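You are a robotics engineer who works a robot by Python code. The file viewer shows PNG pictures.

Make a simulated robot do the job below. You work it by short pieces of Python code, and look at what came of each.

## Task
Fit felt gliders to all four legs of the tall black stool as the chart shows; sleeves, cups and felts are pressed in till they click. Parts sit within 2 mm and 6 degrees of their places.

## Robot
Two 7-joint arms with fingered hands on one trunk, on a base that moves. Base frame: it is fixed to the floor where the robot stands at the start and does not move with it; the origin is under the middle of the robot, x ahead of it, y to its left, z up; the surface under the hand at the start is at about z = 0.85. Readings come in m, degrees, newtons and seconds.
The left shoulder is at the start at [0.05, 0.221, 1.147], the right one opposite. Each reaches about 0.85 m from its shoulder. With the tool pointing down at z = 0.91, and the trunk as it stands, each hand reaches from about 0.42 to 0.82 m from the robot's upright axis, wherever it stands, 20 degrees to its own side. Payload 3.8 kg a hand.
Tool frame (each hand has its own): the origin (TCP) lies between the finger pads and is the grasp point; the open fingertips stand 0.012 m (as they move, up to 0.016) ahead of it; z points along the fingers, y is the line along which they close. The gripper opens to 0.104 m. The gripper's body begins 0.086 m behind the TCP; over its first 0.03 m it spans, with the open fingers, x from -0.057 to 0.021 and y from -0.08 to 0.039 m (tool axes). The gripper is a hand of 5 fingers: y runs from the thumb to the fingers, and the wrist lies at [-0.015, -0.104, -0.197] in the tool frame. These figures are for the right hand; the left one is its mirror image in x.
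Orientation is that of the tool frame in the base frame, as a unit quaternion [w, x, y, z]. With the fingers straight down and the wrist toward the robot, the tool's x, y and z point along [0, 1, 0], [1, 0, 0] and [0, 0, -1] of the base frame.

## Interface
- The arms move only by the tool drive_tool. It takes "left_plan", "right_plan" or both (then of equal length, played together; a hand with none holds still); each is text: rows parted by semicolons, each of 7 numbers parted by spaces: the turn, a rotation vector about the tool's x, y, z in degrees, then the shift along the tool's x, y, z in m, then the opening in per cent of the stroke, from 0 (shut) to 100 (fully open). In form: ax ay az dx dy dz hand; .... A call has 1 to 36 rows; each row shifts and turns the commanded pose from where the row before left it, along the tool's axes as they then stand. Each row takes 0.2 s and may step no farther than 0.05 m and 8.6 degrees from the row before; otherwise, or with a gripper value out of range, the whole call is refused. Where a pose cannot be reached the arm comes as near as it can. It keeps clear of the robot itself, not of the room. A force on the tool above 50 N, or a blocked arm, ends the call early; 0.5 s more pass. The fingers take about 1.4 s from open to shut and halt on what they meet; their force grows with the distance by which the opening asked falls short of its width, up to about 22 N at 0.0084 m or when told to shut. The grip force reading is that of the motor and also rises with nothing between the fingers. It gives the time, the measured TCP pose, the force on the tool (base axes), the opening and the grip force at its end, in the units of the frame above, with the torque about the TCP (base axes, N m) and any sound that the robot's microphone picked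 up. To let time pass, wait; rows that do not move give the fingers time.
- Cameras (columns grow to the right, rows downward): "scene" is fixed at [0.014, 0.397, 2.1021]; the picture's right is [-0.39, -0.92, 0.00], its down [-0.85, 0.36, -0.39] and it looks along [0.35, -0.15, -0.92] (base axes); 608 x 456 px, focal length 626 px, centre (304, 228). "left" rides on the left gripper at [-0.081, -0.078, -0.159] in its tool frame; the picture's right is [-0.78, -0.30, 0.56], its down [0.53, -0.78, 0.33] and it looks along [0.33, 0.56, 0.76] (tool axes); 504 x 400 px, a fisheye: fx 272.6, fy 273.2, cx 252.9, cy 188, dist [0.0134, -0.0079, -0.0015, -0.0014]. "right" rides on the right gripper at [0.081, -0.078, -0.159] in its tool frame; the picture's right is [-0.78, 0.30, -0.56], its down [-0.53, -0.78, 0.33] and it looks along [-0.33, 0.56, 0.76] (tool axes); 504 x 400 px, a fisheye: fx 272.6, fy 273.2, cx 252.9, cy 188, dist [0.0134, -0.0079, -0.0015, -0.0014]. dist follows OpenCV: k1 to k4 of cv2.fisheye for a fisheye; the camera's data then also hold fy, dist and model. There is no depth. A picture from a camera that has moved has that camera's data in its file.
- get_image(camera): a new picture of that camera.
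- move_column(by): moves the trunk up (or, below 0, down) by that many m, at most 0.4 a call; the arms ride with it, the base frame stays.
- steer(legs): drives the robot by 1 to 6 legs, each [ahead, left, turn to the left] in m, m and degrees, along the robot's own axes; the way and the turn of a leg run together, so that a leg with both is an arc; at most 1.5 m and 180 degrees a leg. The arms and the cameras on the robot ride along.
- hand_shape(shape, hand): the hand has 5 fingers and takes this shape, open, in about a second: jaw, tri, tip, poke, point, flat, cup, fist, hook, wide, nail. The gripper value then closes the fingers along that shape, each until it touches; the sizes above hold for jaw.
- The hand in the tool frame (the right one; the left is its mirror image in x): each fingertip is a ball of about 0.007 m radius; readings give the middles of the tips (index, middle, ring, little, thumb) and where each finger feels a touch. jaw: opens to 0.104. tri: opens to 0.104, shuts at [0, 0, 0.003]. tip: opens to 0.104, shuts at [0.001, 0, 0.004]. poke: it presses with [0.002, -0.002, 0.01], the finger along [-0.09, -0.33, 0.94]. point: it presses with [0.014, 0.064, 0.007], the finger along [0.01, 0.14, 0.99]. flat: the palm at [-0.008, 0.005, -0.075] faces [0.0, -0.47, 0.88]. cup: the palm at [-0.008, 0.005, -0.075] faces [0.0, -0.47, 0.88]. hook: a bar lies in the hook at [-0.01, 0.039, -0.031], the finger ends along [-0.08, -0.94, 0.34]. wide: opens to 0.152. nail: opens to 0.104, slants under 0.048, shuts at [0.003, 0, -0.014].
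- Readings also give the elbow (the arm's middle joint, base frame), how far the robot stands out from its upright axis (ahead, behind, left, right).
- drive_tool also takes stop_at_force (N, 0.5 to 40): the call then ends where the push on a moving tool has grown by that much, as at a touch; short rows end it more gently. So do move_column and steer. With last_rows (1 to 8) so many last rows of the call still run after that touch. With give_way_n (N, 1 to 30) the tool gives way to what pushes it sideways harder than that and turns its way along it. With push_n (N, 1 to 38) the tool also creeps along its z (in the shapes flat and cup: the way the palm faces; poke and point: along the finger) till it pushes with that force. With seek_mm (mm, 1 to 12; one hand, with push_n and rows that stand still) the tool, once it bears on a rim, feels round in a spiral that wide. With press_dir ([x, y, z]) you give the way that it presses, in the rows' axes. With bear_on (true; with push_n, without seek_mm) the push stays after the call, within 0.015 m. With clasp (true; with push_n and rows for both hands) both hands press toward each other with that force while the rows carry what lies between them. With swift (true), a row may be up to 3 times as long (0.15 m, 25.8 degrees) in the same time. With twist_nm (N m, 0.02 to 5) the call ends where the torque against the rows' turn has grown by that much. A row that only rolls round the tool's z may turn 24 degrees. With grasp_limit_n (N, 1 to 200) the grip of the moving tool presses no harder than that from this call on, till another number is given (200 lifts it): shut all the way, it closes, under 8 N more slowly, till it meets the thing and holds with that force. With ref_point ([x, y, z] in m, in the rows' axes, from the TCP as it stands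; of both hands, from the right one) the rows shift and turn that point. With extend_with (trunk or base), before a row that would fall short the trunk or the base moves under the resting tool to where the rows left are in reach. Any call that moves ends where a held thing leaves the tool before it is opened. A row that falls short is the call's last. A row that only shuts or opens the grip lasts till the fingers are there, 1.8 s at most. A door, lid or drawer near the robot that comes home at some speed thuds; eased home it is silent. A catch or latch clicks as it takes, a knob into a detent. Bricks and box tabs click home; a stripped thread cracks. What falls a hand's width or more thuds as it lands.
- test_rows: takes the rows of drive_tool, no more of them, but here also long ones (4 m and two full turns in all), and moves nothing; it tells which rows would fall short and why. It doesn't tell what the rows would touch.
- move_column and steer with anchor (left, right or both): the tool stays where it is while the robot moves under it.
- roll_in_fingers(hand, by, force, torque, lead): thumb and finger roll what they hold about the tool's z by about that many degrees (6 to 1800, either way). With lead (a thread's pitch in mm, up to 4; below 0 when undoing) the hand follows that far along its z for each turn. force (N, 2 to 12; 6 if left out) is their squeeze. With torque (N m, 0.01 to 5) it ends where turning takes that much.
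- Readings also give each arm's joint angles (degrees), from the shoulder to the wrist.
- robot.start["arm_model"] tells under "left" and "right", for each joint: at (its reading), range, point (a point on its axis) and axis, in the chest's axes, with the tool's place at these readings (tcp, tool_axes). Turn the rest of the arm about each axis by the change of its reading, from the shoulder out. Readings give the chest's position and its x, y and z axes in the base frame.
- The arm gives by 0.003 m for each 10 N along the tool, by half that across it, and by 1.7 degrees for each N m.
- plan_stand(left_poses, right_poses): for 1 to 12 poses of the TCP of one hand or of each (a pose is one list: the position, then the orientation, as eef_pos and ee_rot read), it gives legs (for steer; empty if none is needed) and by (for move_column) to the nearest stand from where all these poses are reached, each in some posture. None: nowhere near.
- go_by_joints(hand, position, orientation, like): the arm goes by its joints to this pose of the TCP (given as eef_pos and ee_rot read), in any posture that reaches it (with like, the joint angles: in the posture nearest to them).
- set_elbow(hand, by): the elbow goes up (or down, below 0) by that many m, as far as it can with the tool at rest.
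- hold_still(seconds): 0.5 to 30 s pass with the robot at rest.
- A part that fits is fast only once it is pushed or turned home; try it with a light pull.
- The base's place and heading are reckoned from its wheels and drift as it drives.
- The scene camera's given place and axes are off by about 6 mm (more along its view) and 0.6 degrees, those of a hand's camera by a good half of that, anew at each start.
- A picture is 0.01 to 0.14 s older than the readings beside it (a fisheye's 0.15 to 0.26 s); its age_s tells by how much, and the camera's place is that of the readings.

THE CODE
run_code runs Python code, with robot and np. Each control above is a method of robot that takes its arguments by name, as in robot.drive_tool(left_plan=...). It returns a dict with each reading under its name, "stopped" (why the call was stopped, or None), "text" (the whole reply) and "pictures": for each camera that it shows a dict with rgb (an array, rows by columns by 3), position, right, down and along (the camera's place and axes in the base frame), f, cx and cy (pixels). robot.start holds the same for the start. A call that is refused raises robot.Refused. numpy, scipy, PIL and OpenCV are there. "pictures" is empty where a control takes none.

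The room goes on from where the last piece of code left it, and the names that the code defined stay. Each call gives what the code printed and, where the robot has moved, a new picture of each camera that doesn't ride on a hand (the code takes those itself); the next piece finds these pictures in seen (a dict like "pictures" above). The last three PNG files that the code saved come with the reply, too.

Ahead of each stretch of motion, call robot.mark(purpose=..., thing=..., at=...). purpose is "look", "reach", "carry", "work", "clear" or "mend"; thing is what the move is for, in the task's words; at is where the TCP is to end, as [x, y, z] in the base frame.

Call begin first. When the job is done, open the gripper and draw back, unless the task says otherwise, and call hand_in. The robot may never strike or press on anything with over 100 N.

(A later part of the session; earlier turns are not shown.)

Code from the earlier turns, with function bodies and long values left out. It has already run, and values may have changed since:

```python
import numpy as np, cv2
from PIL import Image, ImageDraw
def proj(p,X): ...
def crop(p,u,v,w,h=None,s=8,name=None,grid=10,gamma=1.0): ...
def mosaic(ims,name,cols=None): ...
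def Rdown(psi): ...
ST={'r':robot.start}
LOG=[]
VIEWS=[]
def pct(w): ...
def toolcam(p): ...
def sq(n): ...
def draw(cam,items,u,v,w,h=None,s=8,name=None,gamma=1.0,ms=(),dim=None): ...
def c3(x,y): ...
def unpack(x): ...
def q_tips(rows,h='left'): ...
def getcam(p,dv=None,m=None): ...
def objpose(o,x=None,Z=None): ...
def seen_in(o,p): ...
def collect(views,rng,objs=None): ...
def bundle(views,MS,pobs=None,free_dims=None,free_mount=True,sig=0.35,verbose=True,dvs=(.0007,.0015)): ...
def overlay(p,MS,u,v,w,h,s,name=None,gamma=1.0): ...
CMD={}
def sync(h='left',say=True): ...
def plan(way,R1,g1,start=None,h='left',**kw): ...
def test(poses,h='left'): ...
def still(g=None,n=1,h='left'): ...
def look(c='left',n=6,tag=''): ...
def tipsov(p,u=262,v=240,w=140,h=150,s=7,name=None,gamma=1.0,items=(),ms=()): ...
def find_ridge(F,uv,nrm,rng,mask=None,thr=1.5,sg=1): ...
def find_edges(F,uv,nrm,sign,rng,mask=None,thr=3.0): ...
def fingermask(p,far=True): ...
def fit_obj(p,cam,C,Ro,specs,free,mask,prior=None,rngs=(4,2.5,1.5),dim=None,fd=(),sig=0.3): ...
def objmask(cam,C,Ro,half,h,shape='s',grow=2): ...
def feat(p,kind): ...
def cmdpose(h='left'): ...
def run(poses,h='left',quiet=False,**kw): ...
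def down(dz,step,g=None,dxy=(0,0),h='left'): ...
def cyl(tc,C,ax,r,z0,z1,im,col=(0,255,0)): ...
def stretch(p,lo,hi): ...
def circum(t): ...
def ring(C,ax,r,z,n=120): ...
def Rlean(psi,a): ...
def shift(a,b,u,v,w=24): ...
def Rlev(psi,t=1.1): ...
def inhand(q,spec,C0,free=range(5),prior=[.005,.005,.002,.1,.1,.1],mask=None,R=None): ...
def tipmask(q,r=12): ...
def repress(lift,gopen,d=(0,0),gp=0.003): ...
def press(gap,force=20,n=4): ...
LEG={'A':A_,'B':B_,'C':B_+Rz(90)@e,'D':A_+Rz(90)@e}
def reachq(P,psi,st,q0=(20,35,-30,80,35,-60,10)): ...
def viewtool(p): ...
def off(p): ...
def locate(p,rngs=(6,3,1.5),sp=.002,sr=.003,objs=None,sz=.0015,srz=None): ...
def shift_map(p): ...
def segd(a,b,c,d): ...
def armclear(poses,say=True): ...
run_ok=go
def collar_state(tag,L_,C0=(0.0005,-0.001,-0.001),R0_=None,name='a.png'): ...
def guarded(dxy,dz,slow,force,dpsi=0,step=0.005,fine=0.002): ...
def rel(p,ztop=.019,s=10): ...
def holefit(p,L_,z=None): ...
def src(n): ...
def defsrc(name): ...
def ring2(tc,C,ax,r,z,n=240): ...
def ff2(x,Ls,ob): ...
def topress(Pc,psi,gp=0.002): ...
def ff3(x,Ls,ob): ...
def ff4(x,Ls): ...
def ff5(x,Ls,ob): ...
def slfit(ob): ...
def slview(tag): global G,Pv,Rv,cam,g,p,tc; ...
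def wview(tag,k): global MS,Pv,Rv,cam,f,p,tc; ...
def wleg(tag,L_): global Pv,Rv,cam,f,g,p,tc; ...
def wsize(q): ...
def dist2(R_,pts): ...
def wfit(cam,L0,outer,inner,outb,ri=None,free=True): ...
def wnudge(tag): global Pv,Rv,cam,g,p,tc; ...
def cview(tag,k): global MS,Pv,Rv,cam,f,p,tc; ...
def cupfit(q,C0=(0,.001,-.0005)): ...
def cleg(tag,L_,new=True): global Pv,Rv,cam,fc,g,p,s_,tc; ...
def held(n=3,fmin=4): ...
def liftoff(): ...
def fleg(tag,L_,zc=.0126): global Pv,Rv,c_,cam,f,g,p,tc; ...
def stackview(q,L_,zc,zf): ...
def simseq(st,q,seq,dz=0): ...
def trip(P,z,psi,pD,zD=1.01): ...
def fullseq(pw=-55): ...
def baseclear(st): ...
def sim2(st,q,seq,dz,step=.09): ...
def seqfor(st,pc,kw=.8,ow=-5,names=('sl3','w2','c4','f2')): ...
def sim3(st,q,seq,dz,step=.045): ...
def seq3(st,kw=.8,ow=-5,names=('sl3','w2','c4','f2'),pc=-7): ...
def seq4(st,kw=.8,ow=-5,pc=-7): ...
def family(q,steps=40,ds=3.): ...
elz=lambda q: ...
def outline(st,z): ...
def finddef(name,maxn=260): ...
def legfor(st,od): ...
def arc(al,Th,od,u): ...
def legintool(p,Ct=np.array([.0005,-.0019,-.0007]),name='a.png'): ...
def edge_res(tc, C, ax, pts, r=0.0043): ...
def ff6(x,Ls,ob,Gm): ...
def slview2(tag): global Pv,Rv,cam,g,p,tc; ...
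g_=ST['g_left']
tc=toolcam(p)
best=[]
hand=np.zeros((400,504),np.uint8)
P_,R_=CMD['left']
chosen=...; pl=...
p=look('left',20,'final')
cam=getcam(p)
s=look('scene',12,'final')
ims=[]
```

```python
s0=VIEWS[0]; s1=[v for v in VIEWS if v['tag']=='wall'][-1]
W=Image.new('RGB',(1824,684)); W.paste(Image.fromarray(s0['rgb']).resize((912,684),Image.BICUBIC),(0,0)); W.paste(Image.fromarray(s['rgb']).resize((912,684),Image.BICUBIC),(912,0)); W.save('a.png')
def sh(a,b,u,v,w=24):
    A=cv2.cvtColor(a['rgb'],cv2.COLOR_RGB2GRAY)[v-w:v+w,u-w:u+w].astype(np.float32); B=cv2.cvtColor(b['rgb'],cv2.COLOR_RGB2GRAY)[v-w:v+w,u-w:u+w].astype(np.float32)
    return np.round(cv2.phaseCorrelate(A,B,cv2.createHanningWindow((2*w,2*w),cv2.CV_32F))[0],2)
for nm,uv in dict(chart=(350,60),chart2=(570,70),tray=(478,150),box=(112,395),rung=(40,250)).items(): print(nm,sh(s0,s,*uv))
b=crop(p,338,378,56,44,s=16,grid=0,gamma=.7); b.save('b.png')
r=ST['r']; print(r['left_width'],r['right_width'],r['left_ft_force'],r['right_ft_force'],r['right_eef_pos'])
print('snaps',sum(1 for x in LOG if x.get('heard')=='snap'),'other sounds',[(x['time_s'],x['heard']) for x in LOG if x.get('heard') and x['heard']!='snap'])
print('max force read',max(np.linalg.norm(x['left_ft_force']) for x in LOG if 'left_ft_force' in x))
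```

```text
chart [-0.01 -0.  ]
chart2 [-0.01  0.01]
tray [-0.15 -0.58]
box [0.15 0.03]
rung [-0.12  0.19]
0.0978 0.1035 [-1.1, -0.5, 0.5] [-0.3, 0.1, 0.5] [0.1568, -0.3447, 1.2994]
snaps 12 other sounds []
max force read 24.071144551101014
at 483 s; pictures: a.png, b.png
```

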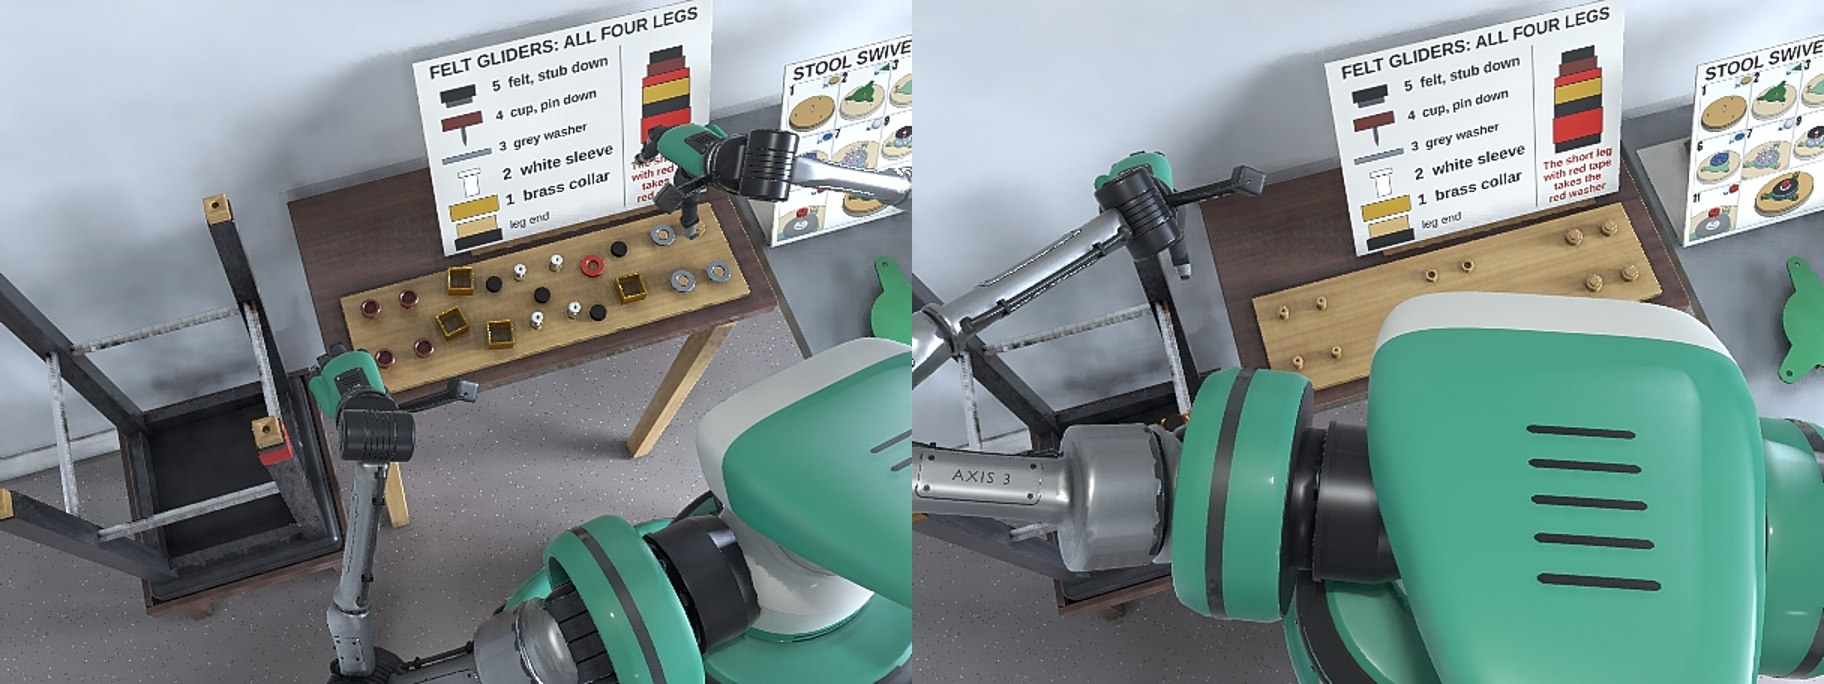

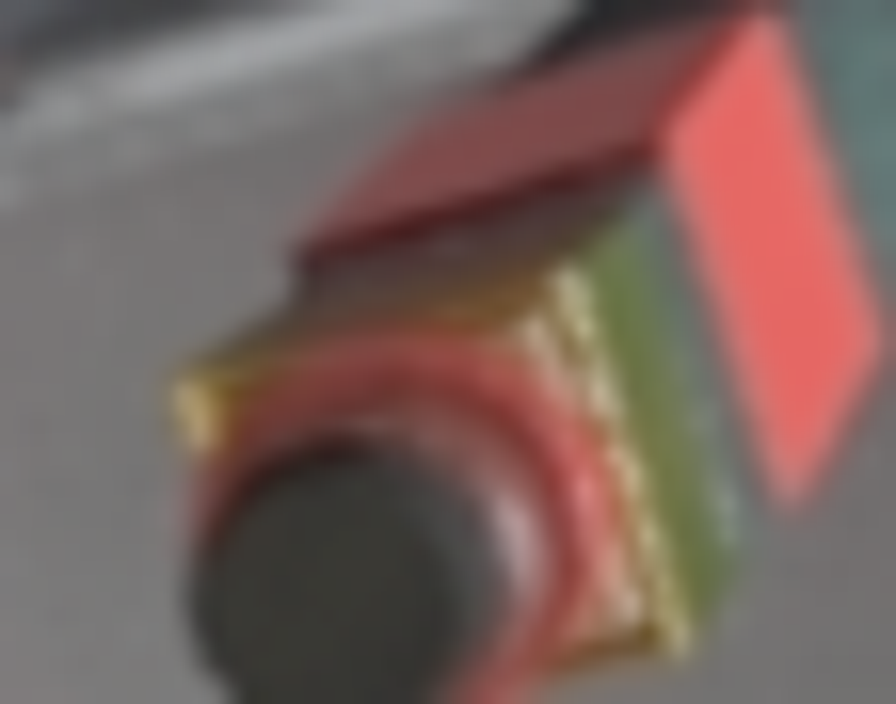

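Request:
hand_in()

```text
Handed in.
```

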